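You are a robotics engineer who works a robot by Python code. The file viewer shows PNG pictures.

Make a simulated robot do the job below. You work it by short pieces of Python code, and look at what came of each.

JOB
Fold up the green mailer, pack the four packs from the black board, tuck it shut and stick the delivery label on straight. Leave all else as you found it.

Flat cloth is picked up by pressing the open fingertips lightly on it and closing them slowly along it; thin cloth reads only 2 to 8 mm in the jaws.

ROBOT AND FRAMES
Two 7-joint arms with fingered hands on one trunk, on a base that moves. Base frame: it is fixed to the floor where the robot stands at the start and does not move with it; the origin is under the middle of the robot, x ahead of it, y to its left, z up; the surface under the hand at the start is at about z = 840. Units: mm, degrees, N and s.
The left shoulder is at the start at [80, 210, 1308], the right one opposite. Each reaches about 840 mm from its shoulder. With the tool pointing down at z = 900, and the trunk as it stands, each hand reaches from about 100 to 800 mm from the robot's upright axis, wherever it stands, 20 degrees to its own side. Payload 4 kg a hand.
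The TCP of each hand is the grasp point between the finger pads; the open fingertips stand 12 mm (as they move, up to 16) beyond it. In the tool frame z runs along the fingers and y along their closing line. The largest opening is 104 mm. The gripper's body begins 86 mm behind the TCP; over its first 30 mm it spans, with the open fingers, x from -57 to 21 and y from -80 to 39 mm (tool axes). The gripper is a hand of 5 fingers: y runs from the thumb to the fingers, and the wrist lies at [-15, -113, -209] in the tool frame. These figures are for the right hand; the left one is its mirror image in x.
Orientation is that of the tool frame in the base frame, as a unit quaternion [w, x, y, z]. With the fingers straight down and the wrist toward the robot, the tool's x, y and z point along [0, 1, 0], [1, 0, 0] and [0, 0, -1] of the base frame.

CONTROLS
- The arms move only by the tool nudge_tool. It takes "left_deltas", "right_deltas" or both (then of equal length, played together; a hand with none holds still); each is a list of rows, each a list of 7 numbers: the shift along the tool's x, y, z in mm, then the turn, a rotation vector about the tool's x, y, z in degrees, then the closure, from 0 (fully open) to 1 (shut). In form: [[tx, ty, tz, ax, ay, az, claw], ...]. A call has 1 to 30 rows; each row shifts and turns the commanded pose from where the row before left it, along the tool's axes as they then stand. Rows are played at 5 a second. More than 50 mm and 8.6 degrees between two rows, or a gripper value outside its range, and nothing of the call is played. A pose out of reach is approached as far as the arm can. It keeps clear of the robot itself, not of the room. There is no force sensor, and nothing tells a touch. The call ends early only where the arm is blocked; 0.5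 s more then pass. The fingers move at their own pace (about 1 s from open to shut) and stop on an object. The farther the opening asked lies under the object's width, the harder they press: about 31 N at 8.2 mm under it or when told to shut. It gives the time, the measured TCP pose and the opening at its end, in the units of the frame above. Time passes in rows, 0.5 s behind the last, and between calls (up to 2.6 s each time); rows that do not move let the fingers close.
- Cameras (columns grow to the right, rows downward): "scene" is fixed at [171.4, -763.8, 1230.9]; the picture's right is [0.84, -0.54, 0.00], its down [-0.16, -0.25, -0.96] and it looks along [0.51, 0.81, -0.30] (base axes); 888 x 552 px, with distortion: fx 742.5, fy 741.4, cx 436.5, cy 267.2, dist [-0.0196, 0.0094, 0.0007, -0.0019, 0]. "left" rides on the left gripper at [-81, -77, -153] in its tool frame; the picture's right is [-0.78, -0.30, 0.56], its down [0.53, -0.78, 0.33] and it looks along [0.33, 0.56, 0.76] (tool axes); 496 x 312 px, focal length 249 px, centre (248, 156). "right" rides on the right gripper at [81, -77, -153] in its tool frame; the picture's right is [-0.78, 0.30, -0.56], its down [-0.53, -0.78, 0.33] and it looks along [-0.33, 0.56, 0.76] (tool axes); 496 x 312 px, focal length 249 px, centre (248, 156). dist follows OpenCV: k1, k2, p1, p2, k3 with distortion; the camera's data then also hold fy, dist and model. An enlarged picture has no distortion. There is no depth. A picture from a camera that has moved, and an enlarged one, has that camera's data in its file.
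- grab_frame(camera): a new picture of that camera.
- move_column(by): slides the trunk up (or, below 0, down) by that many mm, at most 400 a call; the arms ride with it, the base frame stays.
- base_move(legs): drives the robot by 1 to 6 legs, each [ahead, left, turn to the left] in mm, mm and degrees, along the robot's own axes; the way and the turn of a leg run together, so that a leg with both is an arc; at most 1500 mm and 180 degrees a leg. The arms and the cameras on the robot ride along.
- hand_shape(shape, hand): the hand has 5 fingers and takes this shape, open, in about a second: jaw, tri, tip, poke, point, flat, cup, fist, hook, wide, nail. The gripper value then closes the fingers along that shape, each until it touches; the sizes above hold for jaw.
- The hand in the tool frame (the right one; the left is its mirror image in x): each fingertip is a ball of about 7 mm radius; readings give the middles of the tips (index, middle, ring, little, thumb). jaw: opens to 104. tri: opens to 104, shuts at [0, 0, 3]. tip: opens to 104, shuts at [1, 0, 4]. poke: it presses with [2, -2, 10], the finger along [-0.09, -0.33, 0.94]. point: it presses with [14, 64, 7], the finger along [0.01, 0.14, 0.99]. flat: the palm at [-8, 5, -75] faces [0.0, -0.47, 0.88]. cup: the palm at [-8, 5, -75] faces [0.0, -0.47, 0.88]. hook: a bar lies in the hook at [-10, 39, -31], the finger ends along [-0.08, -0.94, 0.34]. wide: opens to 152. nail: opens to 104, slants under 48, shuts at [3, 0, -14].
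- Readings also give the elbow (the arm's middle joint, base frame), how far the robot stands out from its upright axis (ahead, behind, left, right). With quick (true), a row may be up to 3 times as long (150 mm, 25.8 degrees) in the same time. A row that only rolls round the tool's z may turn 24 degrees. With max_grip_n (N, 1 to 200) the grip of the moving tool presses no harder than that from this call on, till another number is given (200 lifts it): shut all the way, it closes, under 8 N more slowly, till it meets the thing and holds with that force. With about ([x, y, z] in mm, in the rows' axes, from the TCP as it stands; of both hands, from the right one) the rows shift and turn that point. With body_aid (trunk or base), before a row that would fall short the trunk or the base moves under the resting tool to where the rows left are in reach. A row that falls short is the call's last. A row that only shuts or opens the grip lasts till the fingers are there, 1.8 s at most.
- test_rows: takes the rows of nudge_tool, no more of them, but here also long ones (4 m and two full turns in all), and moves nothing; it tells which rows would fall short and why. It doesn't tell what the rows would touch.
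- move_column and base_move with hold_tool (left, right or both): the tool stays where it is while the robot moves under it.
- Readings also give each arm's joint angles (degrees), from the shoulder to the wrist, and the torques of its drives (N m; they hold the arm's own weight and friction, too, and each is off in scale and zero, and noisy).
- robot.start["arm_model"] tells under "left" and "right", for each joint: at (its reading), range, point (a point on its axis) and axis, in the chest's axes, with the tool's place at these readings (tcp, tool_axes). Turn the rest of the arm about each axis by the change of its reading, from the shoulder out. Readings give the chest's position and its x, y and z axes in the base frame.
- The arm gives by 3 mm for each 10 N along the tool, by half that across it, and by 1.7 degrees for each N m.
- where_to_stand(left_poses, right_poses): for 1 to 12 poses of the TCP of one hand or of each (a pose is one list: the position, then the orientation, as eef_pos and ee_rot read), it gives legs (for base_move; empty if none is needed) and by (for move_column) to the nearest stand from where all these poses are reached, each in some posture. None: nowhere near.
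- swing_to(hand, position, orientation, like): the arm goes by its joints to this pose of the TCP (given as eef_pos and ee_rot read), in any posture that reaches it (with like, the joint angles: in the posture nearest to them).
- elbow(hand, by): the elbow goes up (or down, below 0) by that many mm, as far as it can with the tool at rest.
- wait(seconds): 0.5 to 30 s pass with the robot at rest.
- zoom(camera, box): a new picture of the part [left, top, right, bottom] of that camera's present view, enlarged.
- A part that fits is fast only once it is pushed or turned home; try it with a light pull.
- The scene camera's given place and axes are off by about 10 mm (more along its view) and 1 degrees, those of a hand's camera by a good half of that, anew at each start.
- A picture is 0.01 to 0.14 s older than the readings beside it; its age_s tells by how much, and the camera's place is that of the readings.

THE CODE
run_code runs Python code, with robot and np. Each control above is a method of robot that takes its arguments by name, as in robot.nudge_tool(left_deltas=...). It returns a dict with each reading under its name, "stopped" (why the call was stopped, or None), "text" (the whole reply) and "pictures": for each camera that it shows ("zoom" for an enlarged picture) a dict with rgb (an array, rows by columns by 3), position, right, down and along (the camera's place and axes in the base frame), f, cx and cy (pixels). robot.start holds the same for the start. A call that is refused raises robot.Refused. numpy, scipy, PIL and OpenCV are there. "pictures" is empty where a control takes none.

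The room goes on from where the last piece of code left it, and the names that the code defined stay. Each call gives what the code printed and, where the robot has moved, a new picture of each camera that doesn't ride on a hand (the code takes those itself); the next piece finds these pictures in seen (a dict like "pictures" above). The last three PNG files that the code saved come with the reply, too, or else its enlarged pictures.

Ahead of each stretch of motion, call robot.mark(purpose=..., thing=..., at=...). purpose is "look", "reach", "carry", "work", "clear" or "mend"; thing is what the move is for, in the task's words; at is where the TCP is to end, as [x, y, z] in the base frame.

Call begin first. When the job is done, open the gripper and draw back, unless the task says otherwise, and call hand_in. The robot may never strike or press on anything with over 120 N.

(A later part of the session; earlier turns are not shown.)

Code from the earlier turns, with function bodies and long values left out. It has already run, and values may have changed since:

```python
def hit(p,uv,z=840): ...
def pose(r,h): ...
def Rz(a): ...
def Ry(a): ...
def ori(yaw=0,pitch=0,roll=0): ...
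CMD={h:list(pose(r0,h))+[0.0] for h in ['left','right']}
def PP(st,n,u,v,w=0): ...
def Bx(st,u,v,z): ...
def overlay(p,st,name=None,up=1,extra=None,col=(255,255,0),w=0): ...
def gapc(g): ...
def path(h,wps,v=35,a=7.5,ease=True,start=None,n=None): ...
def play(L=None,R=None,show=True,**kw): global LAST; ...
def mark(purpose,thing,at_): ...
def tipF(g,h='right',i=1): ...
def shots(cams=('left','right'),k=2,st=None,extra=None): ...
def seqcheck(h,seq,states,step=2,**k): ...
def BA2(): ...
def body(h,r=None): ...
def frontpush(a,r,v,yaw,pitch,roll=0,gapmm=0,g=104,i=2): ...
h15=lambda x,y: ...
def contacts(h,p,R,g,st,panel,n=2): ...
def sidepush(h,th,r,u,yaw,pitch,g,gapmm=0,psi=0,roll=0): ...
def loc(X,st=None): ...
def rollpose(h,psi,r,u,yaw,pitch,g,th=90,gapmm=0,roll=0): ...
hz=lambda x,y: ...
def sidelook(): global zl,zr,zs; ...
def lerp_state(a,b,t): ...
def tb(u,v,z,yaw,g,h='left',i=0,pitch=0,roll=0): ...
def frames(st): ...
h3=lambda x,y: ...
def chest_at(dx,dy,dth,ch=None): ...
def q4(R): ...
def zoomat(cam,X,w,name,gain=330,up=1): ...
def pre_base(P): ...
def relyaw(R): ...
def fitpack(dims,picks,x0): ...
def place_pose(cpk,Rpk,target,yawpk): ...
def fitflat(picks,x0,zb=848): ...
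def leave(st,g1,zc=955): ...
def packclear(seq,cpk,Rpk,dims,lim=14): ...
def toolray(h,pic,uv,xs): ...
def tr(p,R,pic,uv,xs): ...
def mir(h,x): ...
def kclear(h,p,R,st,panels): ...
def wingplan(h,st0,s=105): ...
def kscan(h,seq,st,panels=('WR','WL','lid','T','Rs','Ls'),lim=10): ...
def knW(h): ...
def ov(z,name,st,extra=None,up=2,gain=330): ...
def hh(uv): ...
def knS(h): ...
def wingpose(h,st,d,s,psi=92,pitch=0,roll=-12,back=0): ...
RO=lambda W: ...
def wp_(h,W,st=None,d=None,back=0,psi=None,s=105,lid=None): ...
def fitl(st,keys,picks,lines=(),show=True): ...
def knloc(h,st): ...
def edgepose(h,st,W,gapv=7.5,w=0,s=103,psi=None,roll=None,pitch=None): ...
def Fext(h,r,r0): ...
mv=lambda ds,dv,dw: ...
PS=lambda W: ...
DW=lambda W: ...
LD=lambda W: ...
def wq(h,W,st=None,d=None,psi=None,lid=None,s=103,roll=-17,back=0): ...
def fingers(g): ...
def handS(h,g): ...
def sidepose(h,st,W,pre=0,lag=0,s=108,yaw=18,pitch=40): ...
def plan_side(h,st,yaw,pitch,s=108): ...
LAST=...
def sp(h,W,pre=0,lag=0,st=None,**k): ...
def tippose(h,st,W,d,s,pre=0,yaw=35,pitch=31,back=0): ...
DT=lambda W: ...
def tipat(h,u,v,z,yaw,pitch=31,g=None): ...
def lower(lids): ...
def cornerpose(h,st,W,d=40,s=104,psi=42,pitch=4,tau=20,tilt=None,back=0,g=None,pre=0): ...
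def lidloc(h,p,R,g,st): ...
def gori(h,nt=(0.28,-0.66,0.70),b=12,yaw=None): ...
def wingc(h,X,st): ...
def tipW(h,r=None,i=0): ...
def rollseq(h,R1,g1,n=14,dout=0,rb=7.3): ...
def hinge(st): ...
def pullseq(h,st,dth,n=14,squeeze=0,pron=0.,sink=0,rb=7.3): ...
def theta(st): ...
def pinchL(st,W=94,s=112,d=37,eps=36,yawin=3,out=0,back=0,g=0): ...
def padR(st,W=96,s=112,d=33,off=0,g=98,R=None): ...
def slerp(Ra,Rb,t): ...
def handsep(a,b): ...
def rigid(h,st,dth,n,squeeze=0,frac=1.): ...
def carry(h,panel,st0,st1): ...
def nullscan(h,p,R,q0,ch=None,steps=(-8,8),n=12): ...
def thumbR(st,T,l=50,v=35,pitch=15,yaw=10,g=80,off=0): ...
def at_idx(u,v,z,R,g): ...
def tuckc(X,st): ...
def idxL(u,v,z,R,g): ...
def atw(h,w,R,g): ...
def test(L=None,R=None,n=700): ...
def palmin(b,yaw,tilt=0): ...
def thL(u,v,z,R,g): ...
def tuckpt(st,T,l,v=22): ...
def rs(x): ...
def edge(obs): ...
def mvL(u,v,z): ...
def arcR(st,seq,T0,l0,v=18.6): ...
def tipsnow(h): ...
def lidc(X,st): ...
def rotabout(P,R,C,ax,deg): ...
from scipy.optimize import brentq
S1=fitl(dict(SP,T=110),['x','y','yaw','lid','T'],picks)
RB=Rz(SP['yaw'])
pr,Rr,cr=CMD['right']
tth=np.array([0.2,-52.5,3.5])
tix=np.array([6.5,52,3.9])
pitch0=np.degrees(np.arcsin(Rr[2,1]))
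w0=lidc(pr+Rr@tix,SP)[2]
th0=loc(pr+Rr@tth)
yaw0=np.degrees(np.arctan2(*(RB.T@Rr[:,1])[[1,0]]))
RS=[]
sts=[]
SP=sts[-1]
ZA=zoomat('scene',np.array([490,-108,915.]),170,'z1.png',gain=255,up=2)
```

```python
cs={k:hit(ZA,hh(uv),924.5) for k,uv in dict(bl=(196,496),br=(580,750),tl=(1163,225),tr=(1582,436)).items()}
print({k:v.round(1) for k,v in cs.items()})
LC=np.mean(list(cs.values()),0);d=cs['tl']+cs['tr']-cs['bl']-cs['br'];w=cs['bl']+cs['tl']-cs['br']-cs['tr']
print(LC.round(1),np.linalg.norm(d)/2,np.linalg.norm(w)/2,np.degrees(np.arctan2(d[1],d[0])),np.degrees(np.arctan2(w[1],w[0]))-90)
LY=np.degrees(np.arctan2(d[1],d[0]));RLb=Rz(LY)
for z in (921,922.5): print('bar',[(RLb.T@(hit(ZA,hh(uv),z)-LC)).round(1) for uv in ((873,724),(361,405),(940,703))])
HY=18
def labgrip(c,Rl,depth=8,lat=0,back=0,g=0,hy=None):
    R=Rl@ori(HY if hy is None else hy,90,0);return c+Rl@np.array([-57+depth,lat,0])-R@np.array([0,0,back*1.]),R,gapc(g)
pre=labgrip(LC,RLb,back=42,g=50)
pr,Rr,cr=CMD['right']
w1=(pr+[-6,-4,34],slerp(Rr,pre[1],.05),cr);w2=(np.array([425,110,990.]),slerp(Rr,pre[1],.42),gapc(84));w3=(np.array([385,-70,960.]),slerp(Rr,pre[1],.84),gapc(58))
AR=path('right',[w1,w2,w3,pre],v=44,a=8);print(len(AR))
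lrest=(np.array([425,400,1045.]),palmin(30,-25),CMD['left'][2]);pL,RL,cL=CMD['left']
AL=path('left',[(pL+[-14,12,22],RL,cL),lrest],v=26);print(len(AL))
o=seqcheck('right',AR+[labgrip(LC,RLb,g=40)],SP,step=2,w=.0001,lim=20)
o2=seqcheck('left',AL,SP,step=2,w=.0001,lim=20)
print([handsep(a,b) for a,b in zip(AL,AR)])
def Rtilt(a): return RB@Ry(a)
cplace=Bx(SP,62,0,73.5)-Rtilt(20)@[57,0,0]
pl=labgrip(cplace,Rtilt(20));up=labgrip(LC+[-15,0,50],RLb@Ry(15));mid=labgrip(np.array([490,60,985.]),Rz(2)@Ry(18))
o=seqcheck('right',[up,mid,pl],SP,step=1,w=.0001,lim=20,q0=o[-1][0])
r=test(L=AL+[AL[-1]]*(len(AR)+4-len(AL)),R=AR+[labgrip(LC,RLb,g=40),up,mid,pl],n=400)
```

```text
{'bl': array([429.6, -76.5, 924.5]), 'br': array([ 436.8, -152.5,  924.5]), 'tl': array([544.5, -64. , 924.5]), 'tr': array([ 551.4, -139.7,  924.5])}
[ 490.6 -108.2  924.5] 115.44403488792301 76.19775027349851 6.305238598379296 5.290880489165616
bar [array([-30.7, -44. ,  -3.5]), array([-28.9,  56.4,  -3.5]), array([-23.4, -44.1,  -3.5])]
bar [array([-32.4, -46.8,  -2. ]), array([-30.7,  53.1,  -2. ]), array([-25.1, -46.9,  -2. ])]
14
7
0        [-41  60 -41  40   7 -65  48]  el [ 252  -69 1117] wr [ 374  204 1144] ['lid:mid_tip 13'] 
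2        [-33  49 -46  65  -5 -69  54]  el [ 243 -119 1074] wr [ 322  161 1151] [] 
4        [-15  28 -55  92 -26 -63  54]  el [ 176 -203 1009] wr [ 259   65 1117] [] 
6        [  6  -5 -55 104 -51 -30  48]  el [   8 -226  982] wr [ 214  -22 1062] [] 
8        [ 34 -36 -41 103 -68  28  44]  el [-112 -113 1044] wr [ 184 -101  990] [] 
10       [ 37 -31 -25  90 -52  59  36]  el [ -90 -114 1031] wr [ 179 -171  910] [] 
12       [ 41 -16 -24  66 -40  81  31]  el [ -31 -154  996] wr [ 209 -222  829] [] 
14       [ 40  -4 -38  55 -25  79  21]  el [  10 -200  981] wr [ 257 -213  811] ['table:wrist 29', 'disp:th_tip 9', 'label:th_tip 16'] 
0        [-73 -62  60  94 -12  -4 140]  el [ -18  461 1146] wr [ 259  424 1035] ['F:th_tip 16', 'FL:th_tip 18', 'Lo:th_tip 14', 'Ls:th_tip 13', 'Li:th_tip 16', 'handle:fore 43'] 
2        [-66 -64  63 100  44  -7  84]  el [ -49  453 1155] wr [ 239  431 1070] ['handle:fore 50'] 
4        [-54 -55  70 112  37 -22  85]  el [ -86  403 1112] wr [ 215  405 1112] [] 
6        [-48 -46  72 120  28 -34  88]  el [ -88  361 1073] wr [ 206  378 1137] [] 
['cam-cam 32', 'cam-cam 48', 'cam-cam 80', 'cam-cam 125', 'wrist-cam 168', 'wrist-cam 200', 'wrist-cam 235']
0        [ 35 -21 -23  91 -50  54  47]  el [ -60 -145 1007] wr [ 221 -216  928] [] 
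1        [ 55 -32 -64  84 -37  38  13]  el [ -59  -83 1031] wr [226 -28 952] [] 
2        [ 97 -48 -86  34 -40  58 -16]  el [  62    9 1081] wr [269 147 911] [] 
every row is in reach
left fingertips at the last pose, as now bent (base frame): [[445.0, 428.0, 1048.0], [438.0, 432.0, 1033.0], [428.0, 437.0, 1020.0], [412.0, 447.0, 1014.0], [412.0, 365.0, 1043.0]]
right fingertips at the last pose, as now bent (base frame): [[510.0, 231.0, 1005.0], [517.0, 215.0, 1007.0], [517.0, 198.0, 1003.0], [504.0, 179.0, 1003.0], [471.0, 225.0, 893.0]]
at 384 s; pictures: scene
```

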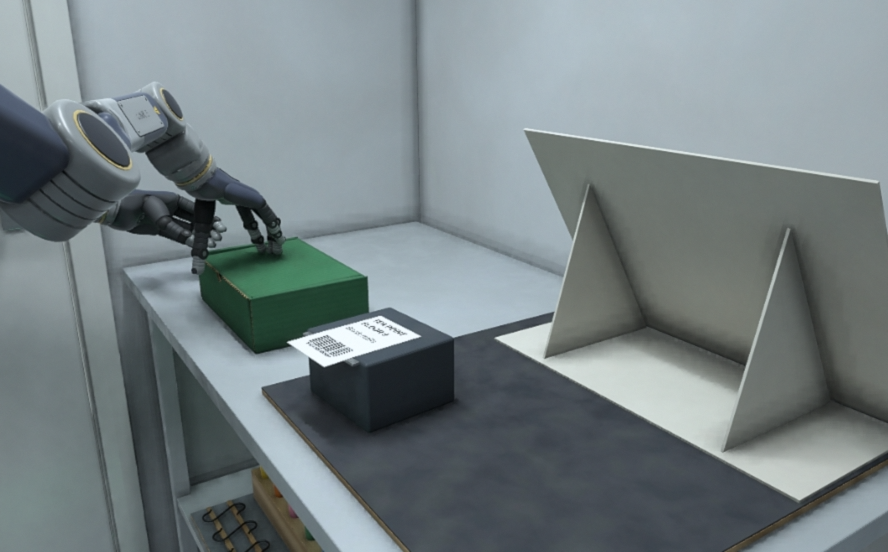

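```python
pre=labgrip(LC,RLb,back=40,g=50)
w1=(pr+[-3,-4,34],slerp(Rr,pre[1],.05),cr);w2=(np.array([468,115,995.]),slerp(Rr,pre[1],.42),gapc(84));w3=(np.array([425,-60,982.]),slerp(Rr,pre[1],.82),gapc(56))
AR=path('right',[w1,w2,w3,pre],v=44,a=8);print(len(AR))
lrest=(np.array([428,402,1040.]),palmin(30,-18),cL)
AL=path('left',[(pL+[-14,14,20],slerp(RL,lrest[1],.35),cL),lrest],v=26)
o=seqcheck('right',AR,SP,step=2,w=.0001,lim=20)
o2=seqcheck('left',AL,SP,step=2,w=.0001,lim=20)
r=test(L=AL+[AL[-1]]*(len(AR)-len(AL)),R=AR,n=30)
assert r['text'].startswith('every')
mark('reach','delivery label',AR[-1][0])
r=play(L=AL,R=AR)
V=shots(['left','right'],2,None)
Z3=zoomat('scene',Bx(SP,0,0,60),260,'z3.png',up=2)
```

```text
14
0        [-41  60 -41  40   8 -64  48]  el [ 252  -69 1117] wr [ 375  204 1144] ['lid:mid_tip 13'] 
2        [-32  51 -46  63  -4 -68  53]  el [ 247 -117 1079] wr [ 335  161 1152] [] 
4        [-15  32 -52  87 -23 -60  53]  el [ 195 -198 1019] wr [ 292   68 1120] [] 
6        [  5   7 -55  99 -45 -33  51]  el [  70 -236  981] wr [ 260  -19 1066] [] 
8        [ 40 -25 -51 100 -70  20  51]  el [ -66 -134 1013] wr [ 232 -100  999] [] 
10       [ 44 -26 -34  90 -55  54  40]  el [ -64 -117 1017] wr [ 218 -171  927] ['label:th_tip 16'] 
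12       [ 48 -15 -30  66 -42  80  32]  el [ -23 -149  995] wr [ 219 -221  832] ['label:th_tip 18'] 
13       [ 47 -12 -30  60 -38  85  29]  el [ -12 -163  989] wr [ 221 -230  811] [] 
0        [-72 -60  61  95 -13  -7 140]  el [ -22  454 1136] wr [ 258  415 1033] ['F:th_tip 15', 'FL:th_tip 17', 'Lo:th_tip 13', 'Ls:th_tip 12', 'Li:th_tip 15'] 
2        [-64 -59  60 105 -12 -20 139]  el [ -53  438 1132] wr [ 236  389 1062] [] 
4        [-60 -59  61 116  -9 -33 138]  el [ -72  429 1134] wr [ 220  362 1104] [] 
6        [-59 -61  64 122  -5 -39 136]  el [ -77  430 1141] wr [ 213  353 1132] [] 
every row is in reach
left fin
rows 14 t 388.1 chest [-22.7, -3.6, 1280.0] 
left pos [ 426.7  400.7 1039.4] err [-1.3 -1.3 -0.6] rot err [-0.2 -0.2 -0.2] gap 56.5 q [-53.5, -52.9, 66.1, 121.9, 2.2, -37.4, 120.9] el [-85.6, 394.0, 1105.0]
   tips [[-6.1, 34.6, 4.0], [10.2, 34.8, 4.1], [27.5, 35.9, 1.4], [42.6, 38.0, -11.7], [-0.5, -36.3, 3.1]] tq [-0.87, -7.2, 3.68, 5.53, -0.73, 0.76, -0.01]
right pos [ 405.5 -129.8  922.2] err [ 0.1  0.2 -2.3] rot err [-0.1 -0.   0. ] gap 48.5 q [37.8, -10.6, -24.7, 59.0, -34.5, 84.5, 27.2] el [-17.0, -179.5, 987.1]
   tips [[6.1, 31.4, 4.2], [-10.7, 32.2, 4.0], [-27.2, 32.8, 0.2], [-42.0, 35.0, -12.1], [-1.0, -32.9, 2.9]] tq [0.74, 1.54, -0.81, 5.11, 0.54, 0.93, -0.08]
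at 388 s; pictures: scene, left.png, right.png, z3.png
```

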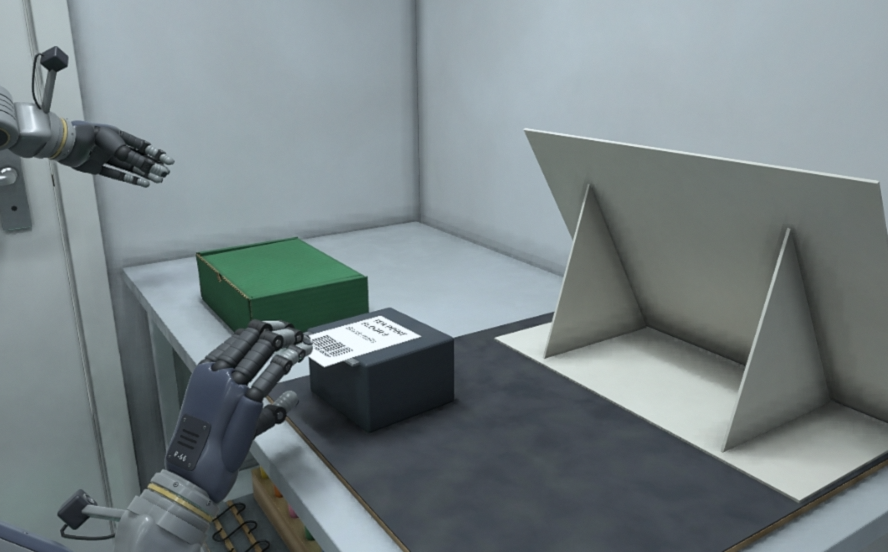

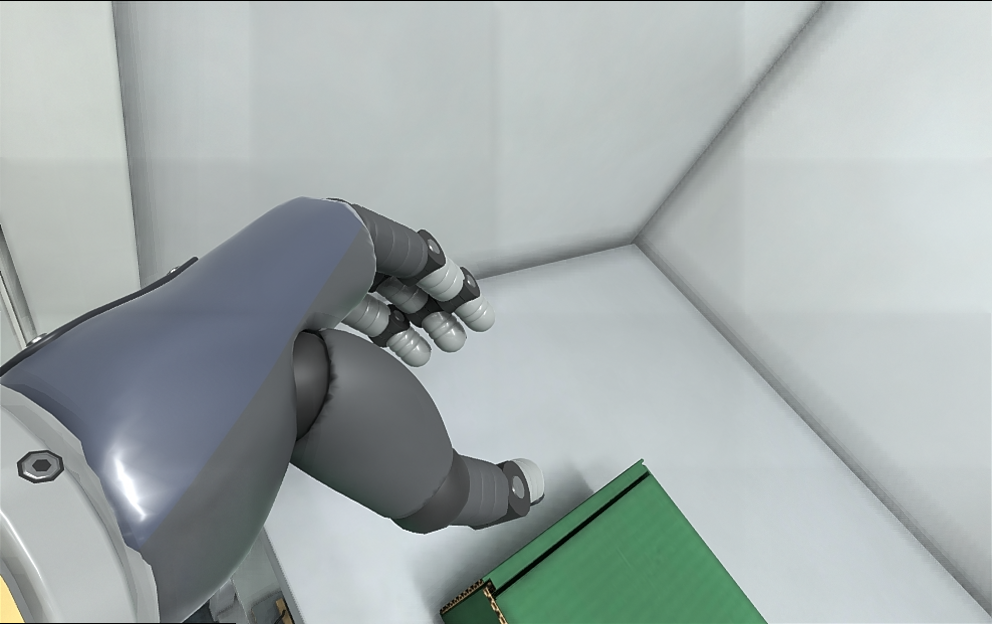

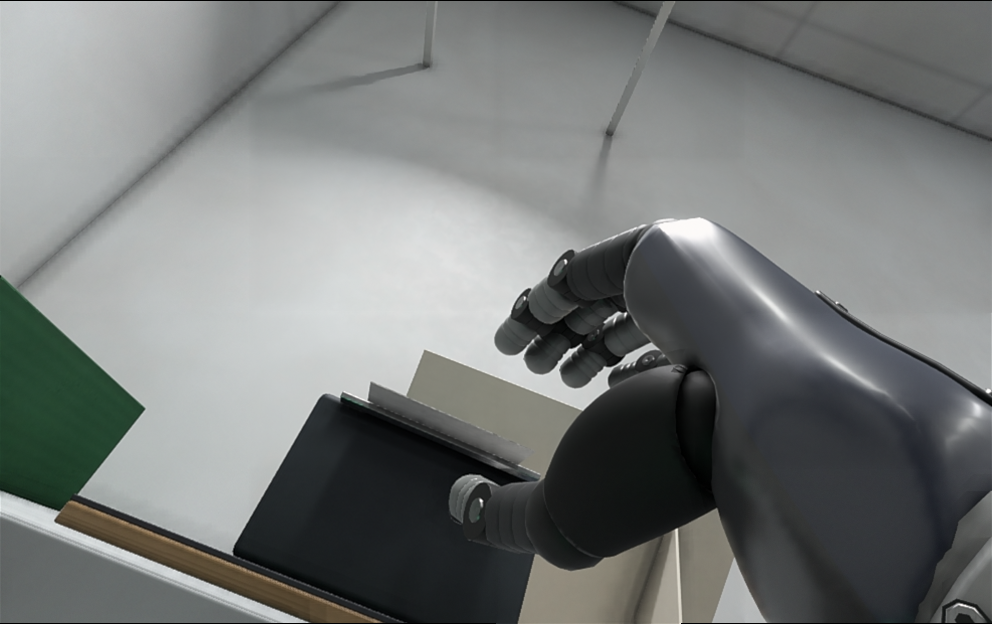

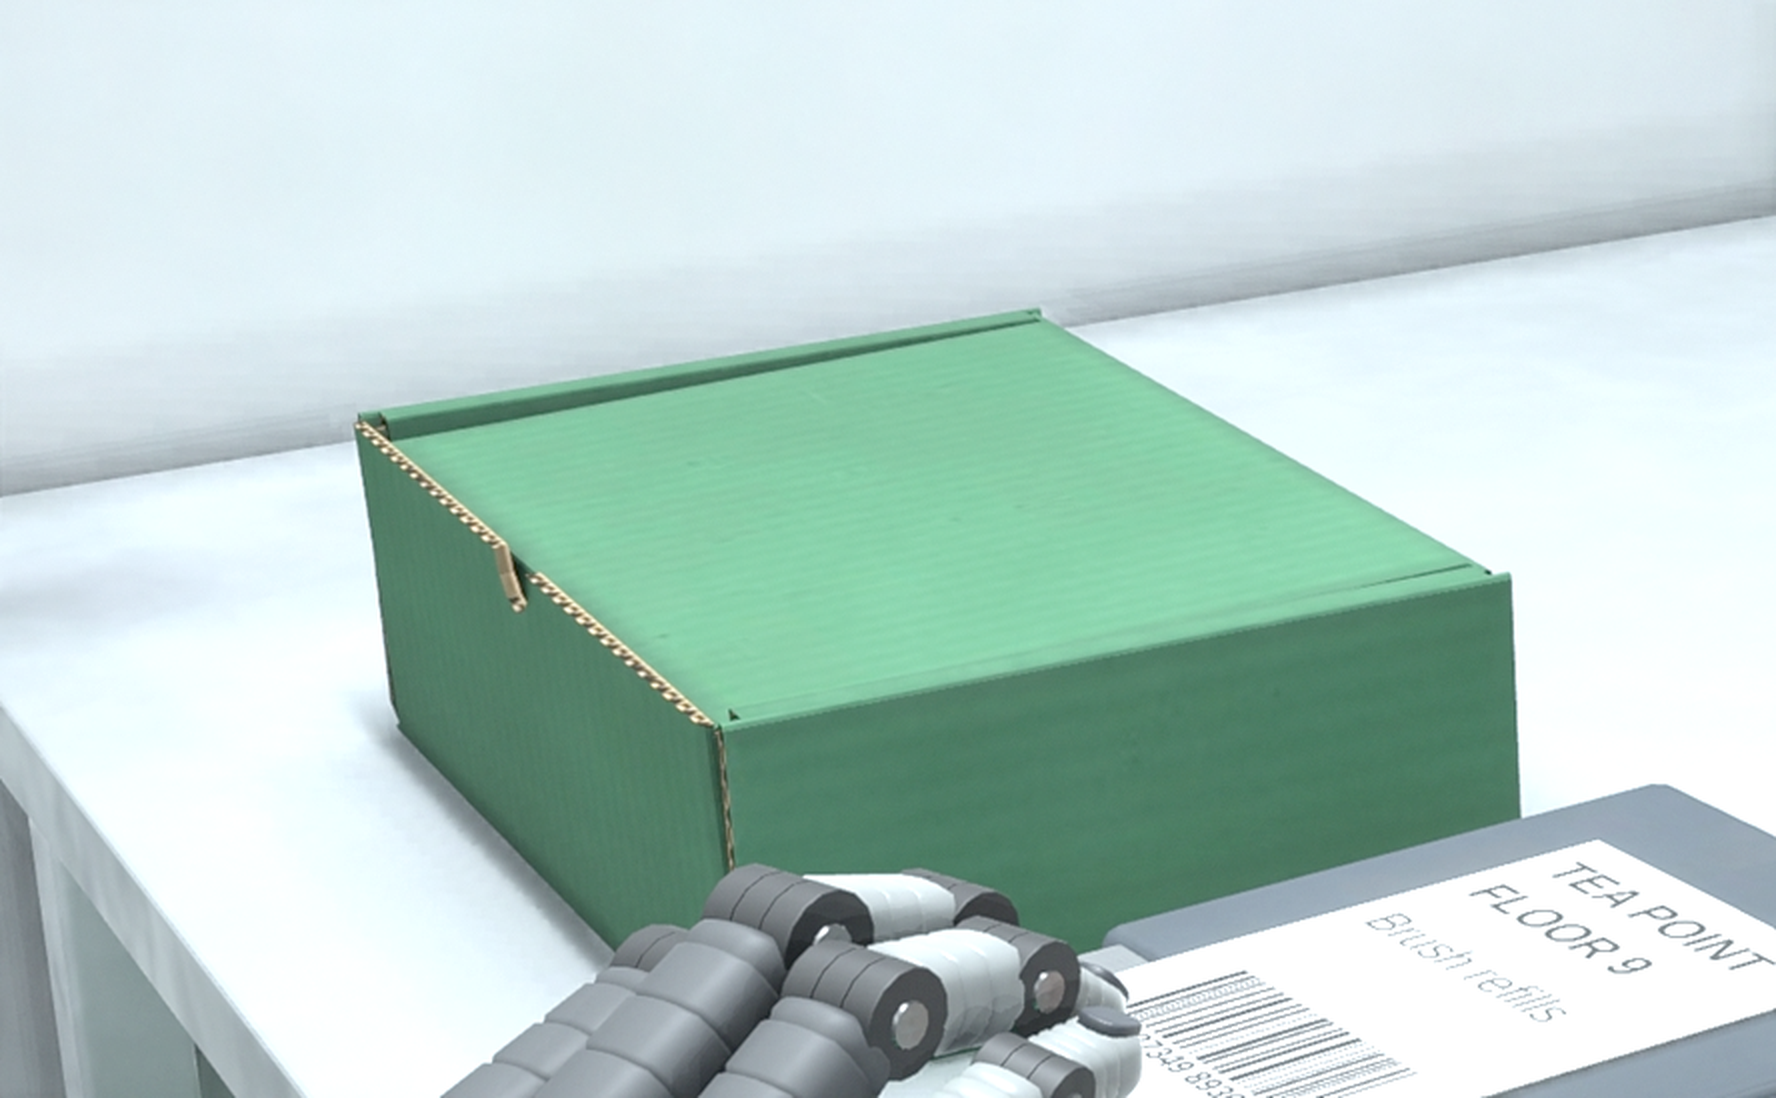

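```python
import inspect
def labcorn(c,Rl,a=57.5,b=38):
    return np.array([c+Rl@np.array([x,y,0]) for x,y in ((-a,b),(-a,-b),(a,-b),(a,b))])
tips,_=tipsnow('right');print(tips)
ex=[np.r_[x,1.5] for x in labcorn(LC,RLb)]+[np.r_[t,7] for t in tips]
V.update(shots(('right',),2,None,extra=ex))
ps=zoomat('scene',LC+[-30,0,0],200,'z1.png',gain=280)
overlay(ps,None,'z2.png',extra=ex)
print(ps['rgb'].shape)
```

```text
[[ 406. -123.  954.]
 [ 413. -139.  955.]
 [ 416. -155.  956.]
 [ 411. -174.  958.]
 [ 408. -130.  890.]]
(549, 888, 3)
at 388 s; pictures: scene, right.png, z1.png, z2.png
```

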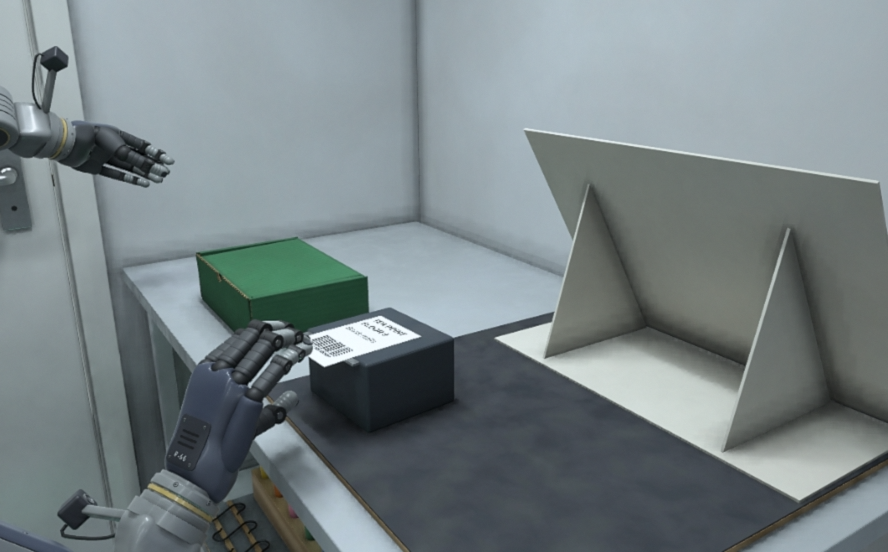

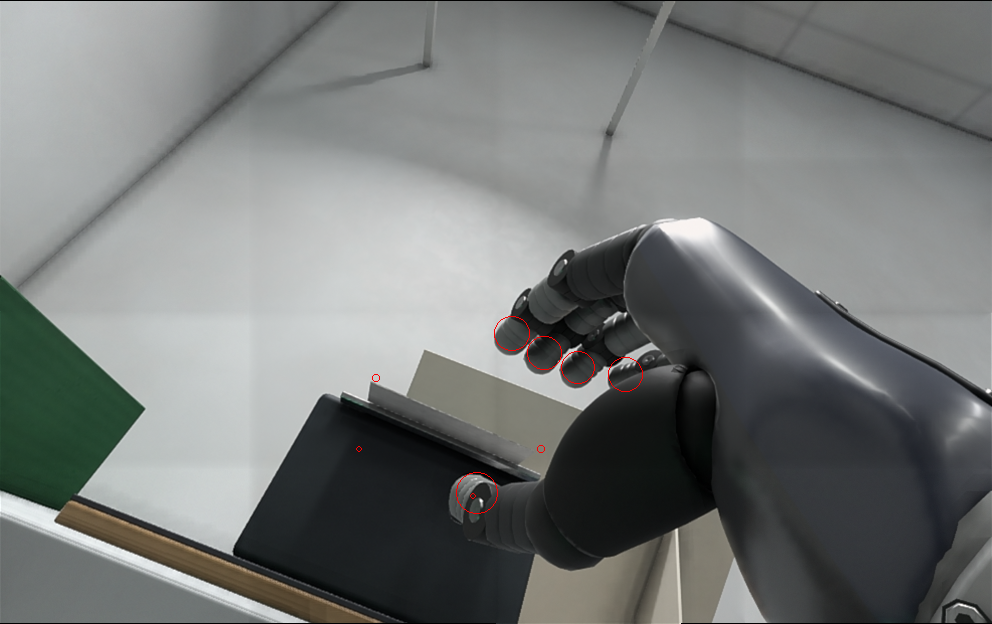

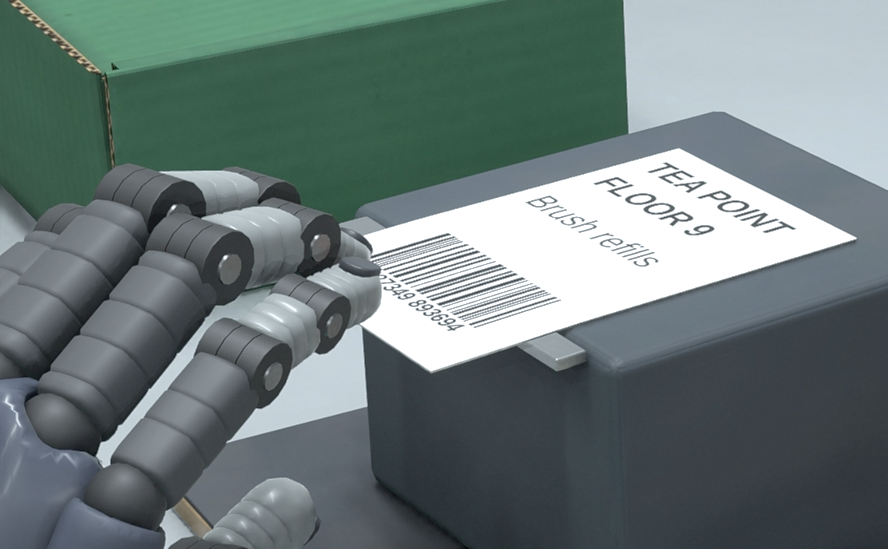

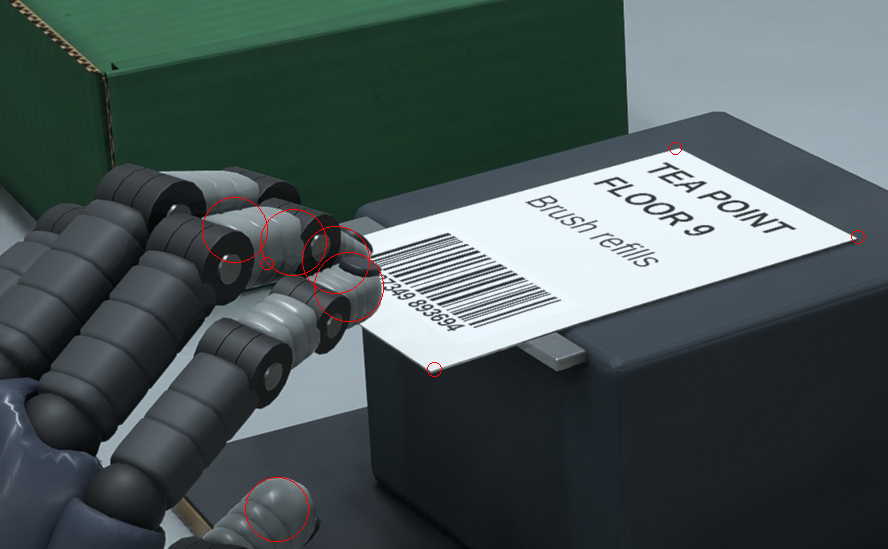

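```python
pz=zoomat('right',LC+[-52,0,-3],130,'z1.png',gain=330,up=2)
overlay(pz,None,'z2.png',extra=ex,up=2)
print(pz['rgb'].shape,pz['position'])
```

```text
(312, 496, 3) [ 233.54959055 -116.4786929   845.09340186]
at 388 s; pictures: z1.png, z2.png
```

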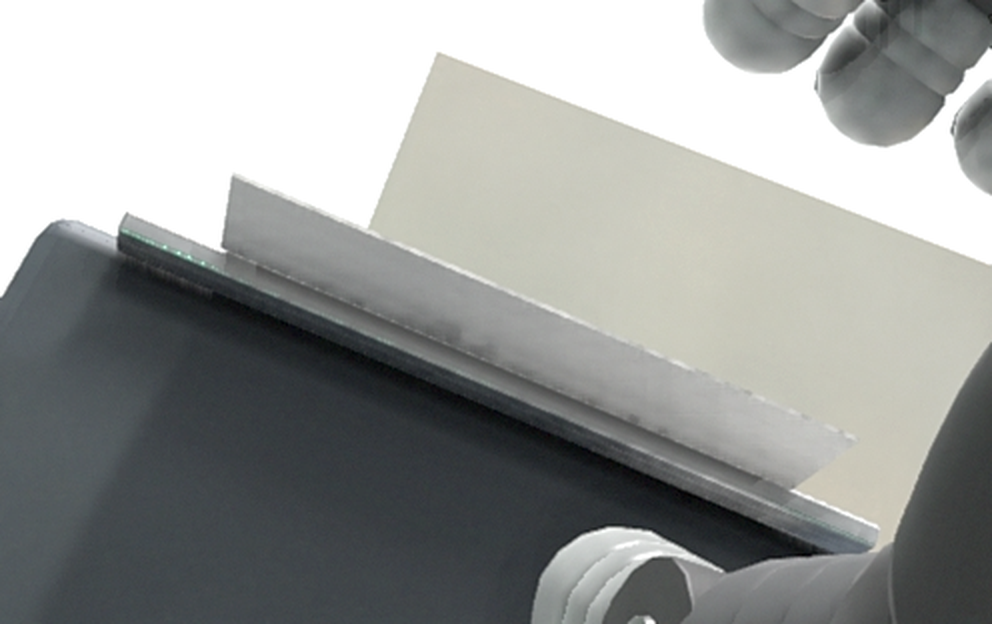

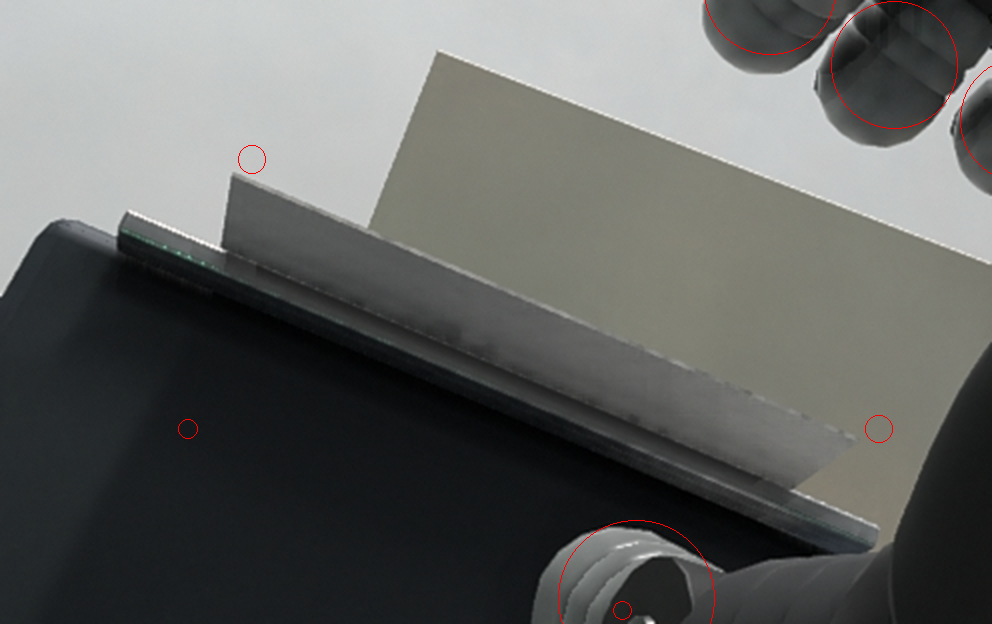

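```python
LC2=LC+np.array([0,1.0,2.0])
g=labgrip(LC2,RLb,g=26)
mark('reach','delivery label',g[0])
s=path('right',[g],v=14)
r=play(R=s)
tips,_=tipsnow('right');print(tips)
ex=[np.r_[x,1.5] for x in labcorn(LC,RLb)]+[np.r_[t,7] for t in tips]
V.update(shots(('right',),2,None,extra=ex))
pz=zoomat('right',LC+[-52,0,-3],150,'z1.png',gain=330,up=2)
ps=zoomat('scene',LC+[-40,0,0],150,'z2.png',gain=280)
```

```text
rows 3 t 389.8 chest [-22.5, -3.6, 1280.0] 
right pos [ 441.5 -113.6  924.2] err [-0.4 -1.  -2.3] rot err [-0.1 -0.   0.2] gap 24.2 q [35.2, -4.1, -34.1, 55.1, -24.2, 79.2, 20.8] el [7.5, -203.3, 983.4]
   tips [[6.0, 19.8, 3.9], [-11.3, 20.8, 3.7], [-27.8, 20.1, -0.1], [-43.6, 23.4, -11.9], [0.3, -20.9, 3.5]] tq [1.11, 2.0, -0.2, 5.75, 0.3, 0.85, -0.03]
[[ 443. -106.  945.]
 [ 450. -121.  945.]
 [ 453. -138.  945.]
 [ 448. -157.  948.]
 [ 444. -112.  904.]]
at 390 s; pictures: scene, right.png, z1.png, z2.png
```

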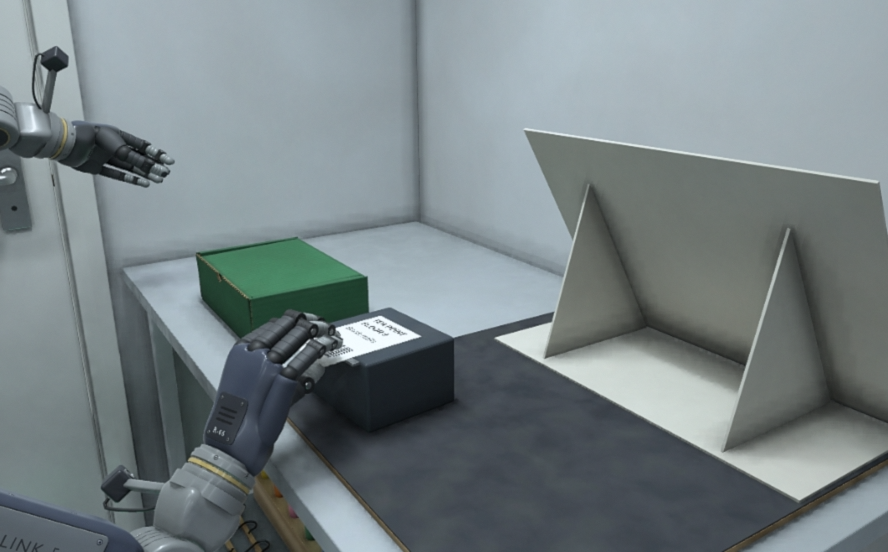

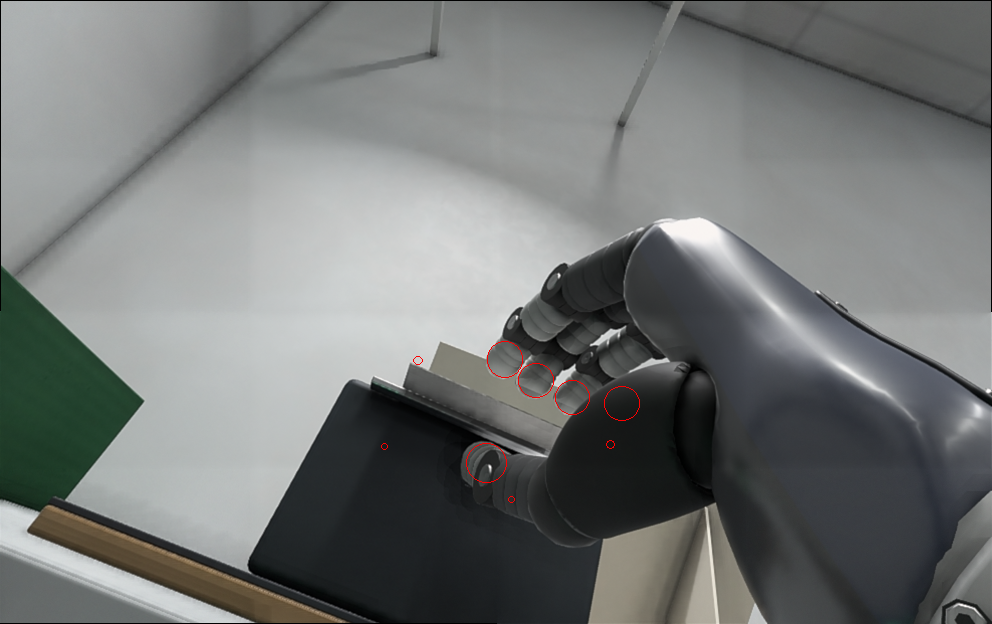

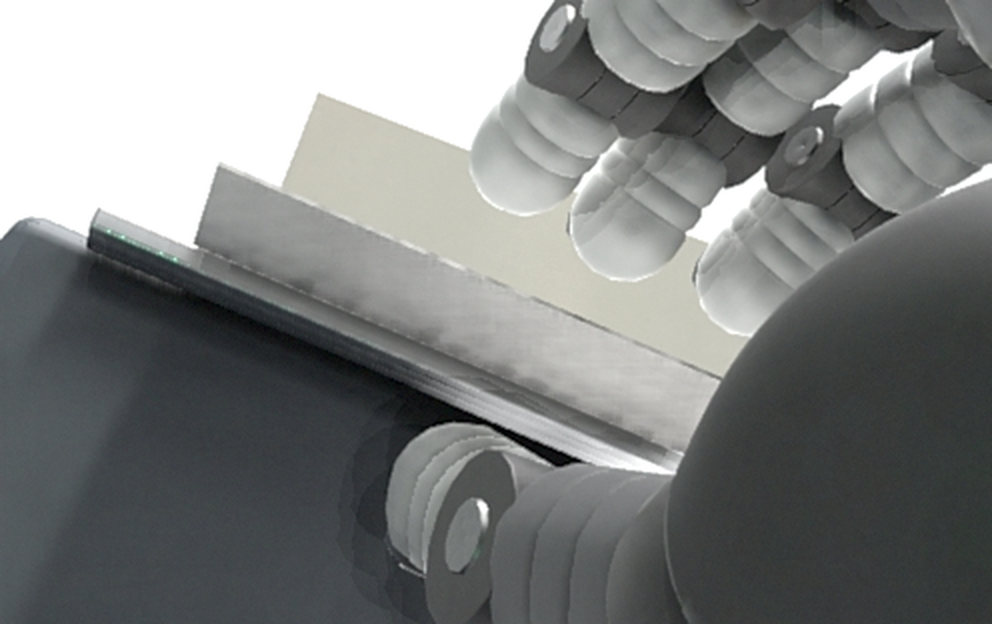

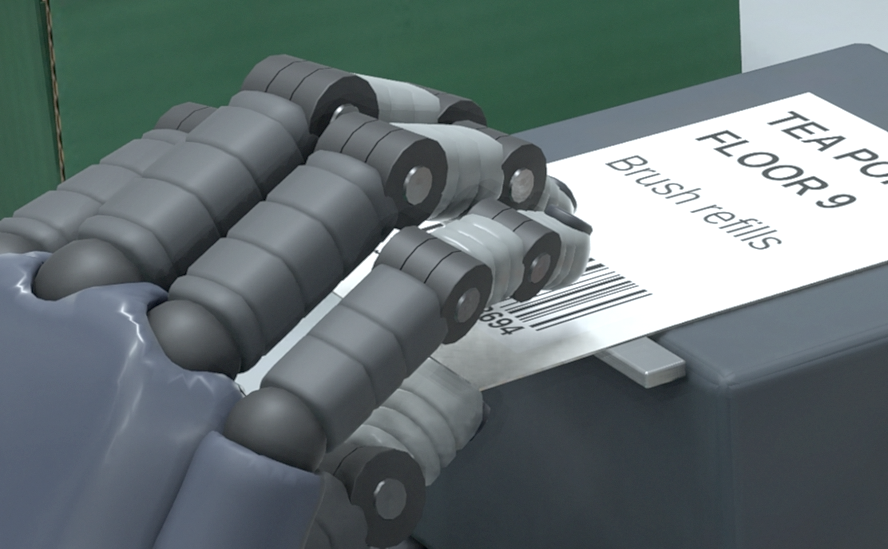

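```python
tq0=LAST['right_joint torques']
mark('work','pinch the delivery label',CMD['right'][0])
p,R,_=CMD['right']
r=play(R=[(p,R,1.0)]*2,max_grip_n=15)
print(r['text'][:300]);print(Fext('right',r,tq0).round(1))
tips,_=tipsnow('right');print(tips)
ex=[np.r_[x,1.5] for x in labcorn(LC,RLb)]+[np.r_[t,7] for t in tips]
V.update(shots(('right',),2,None,extra=ex))
pz=zoomat('right',LC+[-52,0,-3],150,'z1.png',gain=330,up=2)
ps=zoomat('scene',LC+[-20,0,0],200,'z2.png',gain=280)
```

```text
rows 2 t 391.3 chest [-22.2, -3.4, 1280.0] 
right pos [ 443.  -113.1  923.8] err [ 1.1 -0.5 -2.7] rot err [-0.2 -0.  -0.1] gap 0.0 q [35.2, -4.0, -34.1, 55.1, -24.1, 79.1, 20.7] el [7.5, -203.3, 983.4]
   tips [[5.7, 5.9, 2.4], [-10.8, 6.1, 4.5], [-28.4, 4.8, 0.4], [-41.7, 4.0, -12.5], [-0.2, -5.1, 3.8]] tq [0.73, 2.15, -0.47, 4.97, 0.28, 0.77, 0.03]
clock: 391.3
left_eef_pos: [427.1, 400.9, 1039.1]
left_ee_rot: [0.495, 0.138, 0.854, -0.081]
left_finger_gap: 56.5
left_shape: jaw
left_fingertips: [[-6.1, 34.6, 4.0], [10.2, 34.8, 4.1], [27.5, 35.9, 1.4], [42.6, 38.0, -11.7], [-0.5, -36.3, 3.1]]
left_joint angles: [-53.5, -52.9, 66.0, 121.9, 2.2, -
[-1.2 -0.8  1.1]
[[ 442. -106.  931.]
 [ 450. -121.  931.]
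 [ 454. -138.  930.]
 [ 448. -156.  929.]
 [ 444. -112.  920.]]
at 391 s; pictures: scene, right.png, z1.png, z2.png
```

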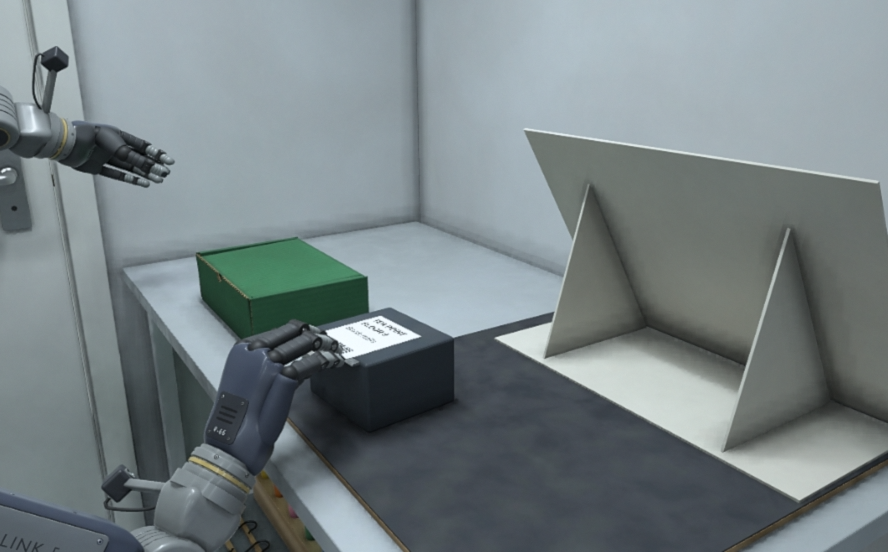

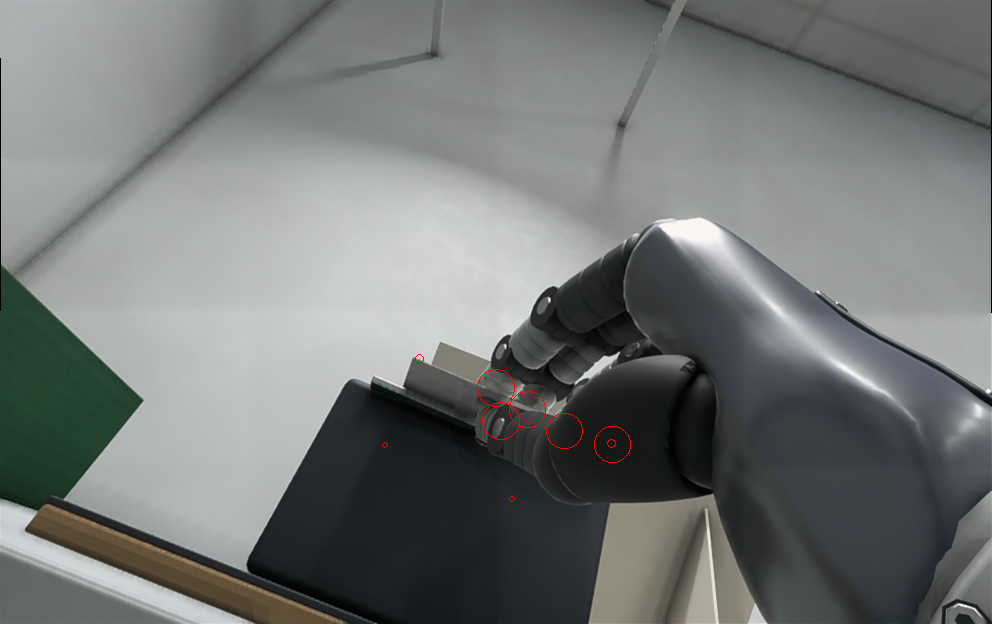

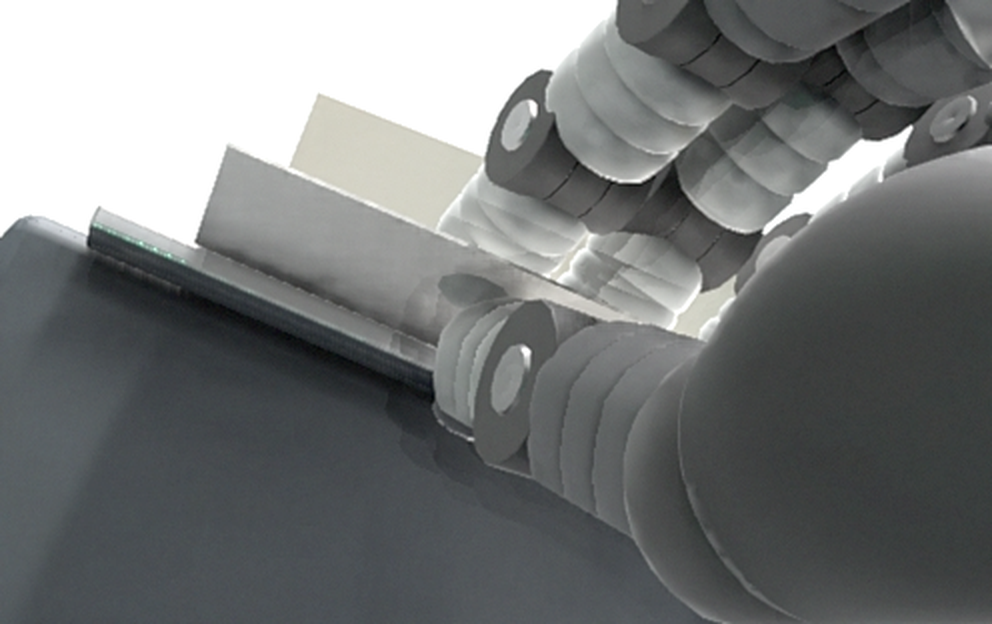

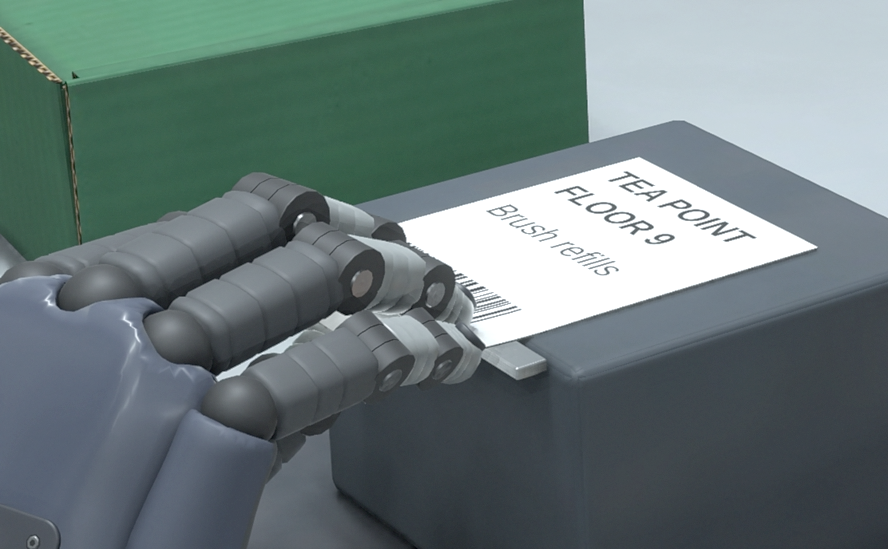

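```python
g1=labgrip(LC2+[-4,0,8],RLb@Ry(7))
g2=labgrip(LC2+[-12,0,28],RLb@Ry(12))
mark('carry','delivery label',g2[0])
s=path('right',[g1,g2],v=7)
r=play(R=s)
print(Fext('right',r,tq0).round(1))
tips,_=tipsnow('right');print(tips)
ex=[np.r_[x,1.5] for x in labcorn(LC+[-12,1.5,28],RLb@Ry(12))]+[np.r_[t,7] for t in tips]
V.update(shots(('right',),2,None,extra=ex))
ps=zoomat('scene',LC+[-20,0,20],220,'z2.png',gain=280)
overlay(ps,None,'z2.png',extra=ex[:4])
```

```text
rows 8 t 393.4 chest [-22.8, -3.5, 1279.7] 
right pos [ 430.1 -113.1  962.5] err [-0.8 -0.7 -2.2] rot err [-0.  -0.2  0.1] gap 0.0 q [35.2, -18.4, -23.8, 81.7, -43.5, 60.5, 39.7] el [-47.7, -153.2, 1000.6]
   tips [[7.1, 6.2, 4.0], [-11.4, 5.2, 5.3], [-26.9, 0.7, -0.9], [-41.7, 4.0, -12.5], [0.5, -4.8, 4.0]] tq [0.85, 0.17, -1.29, 6.24, 0.66, 0.88, -0.1]
[ 5.  -0.5 -0.3]
[[ 433. -105.  969.]
 [ 441. -121.  967.]
 [ 441. -138.  963.]
 [ 438. -156.  967.]
 [ 432. -112.  959.]]
at 393 s; pictures: scene, right.png, z2.png
```

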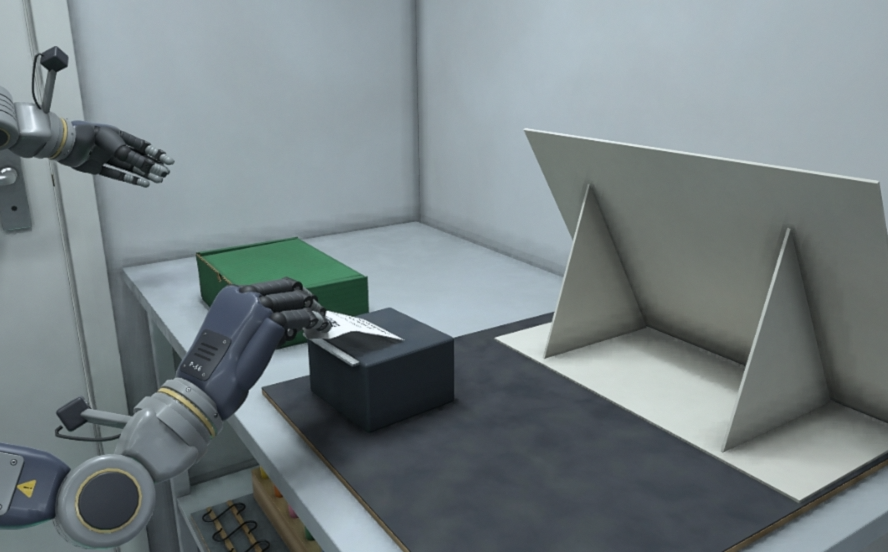

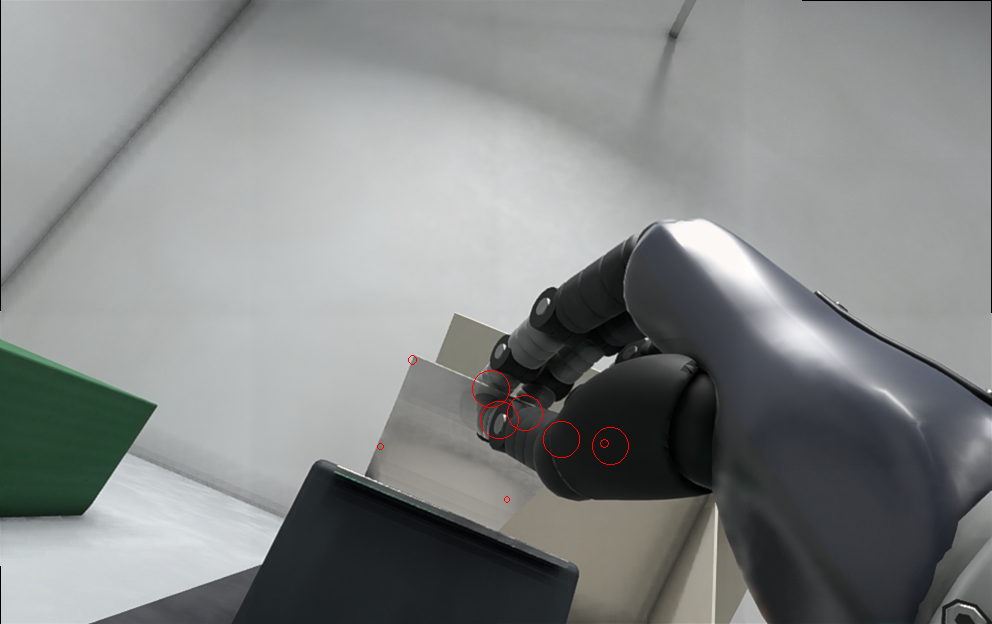

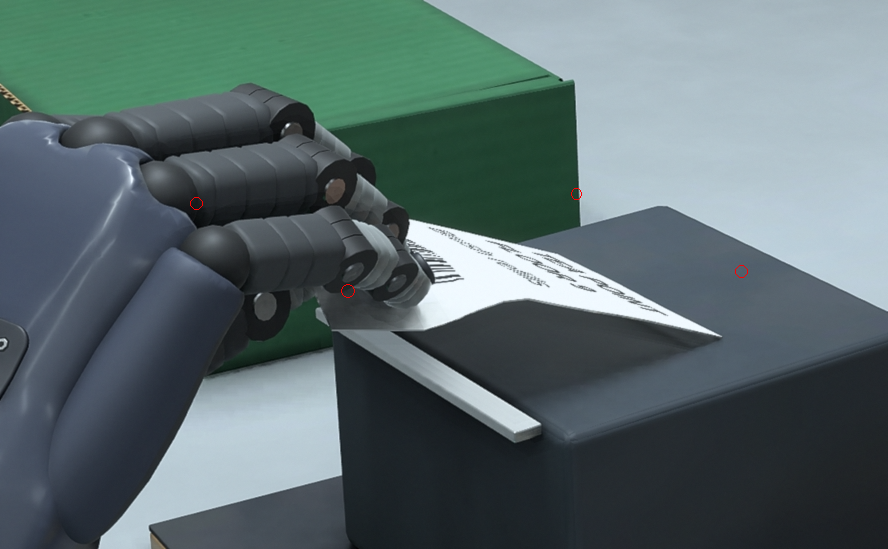

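```python
ps=zoomat('scene',LC+[-20,-10,20],150,'z2.png',gain=255)
pz=zoomat('right',LC+[-40,0,15],170,'z1.png',gain=330,up=2)
V.update(shots(('left',),2,None))
```

```text
at 393 s; pictures: z2.png, z1.png, left.png
```

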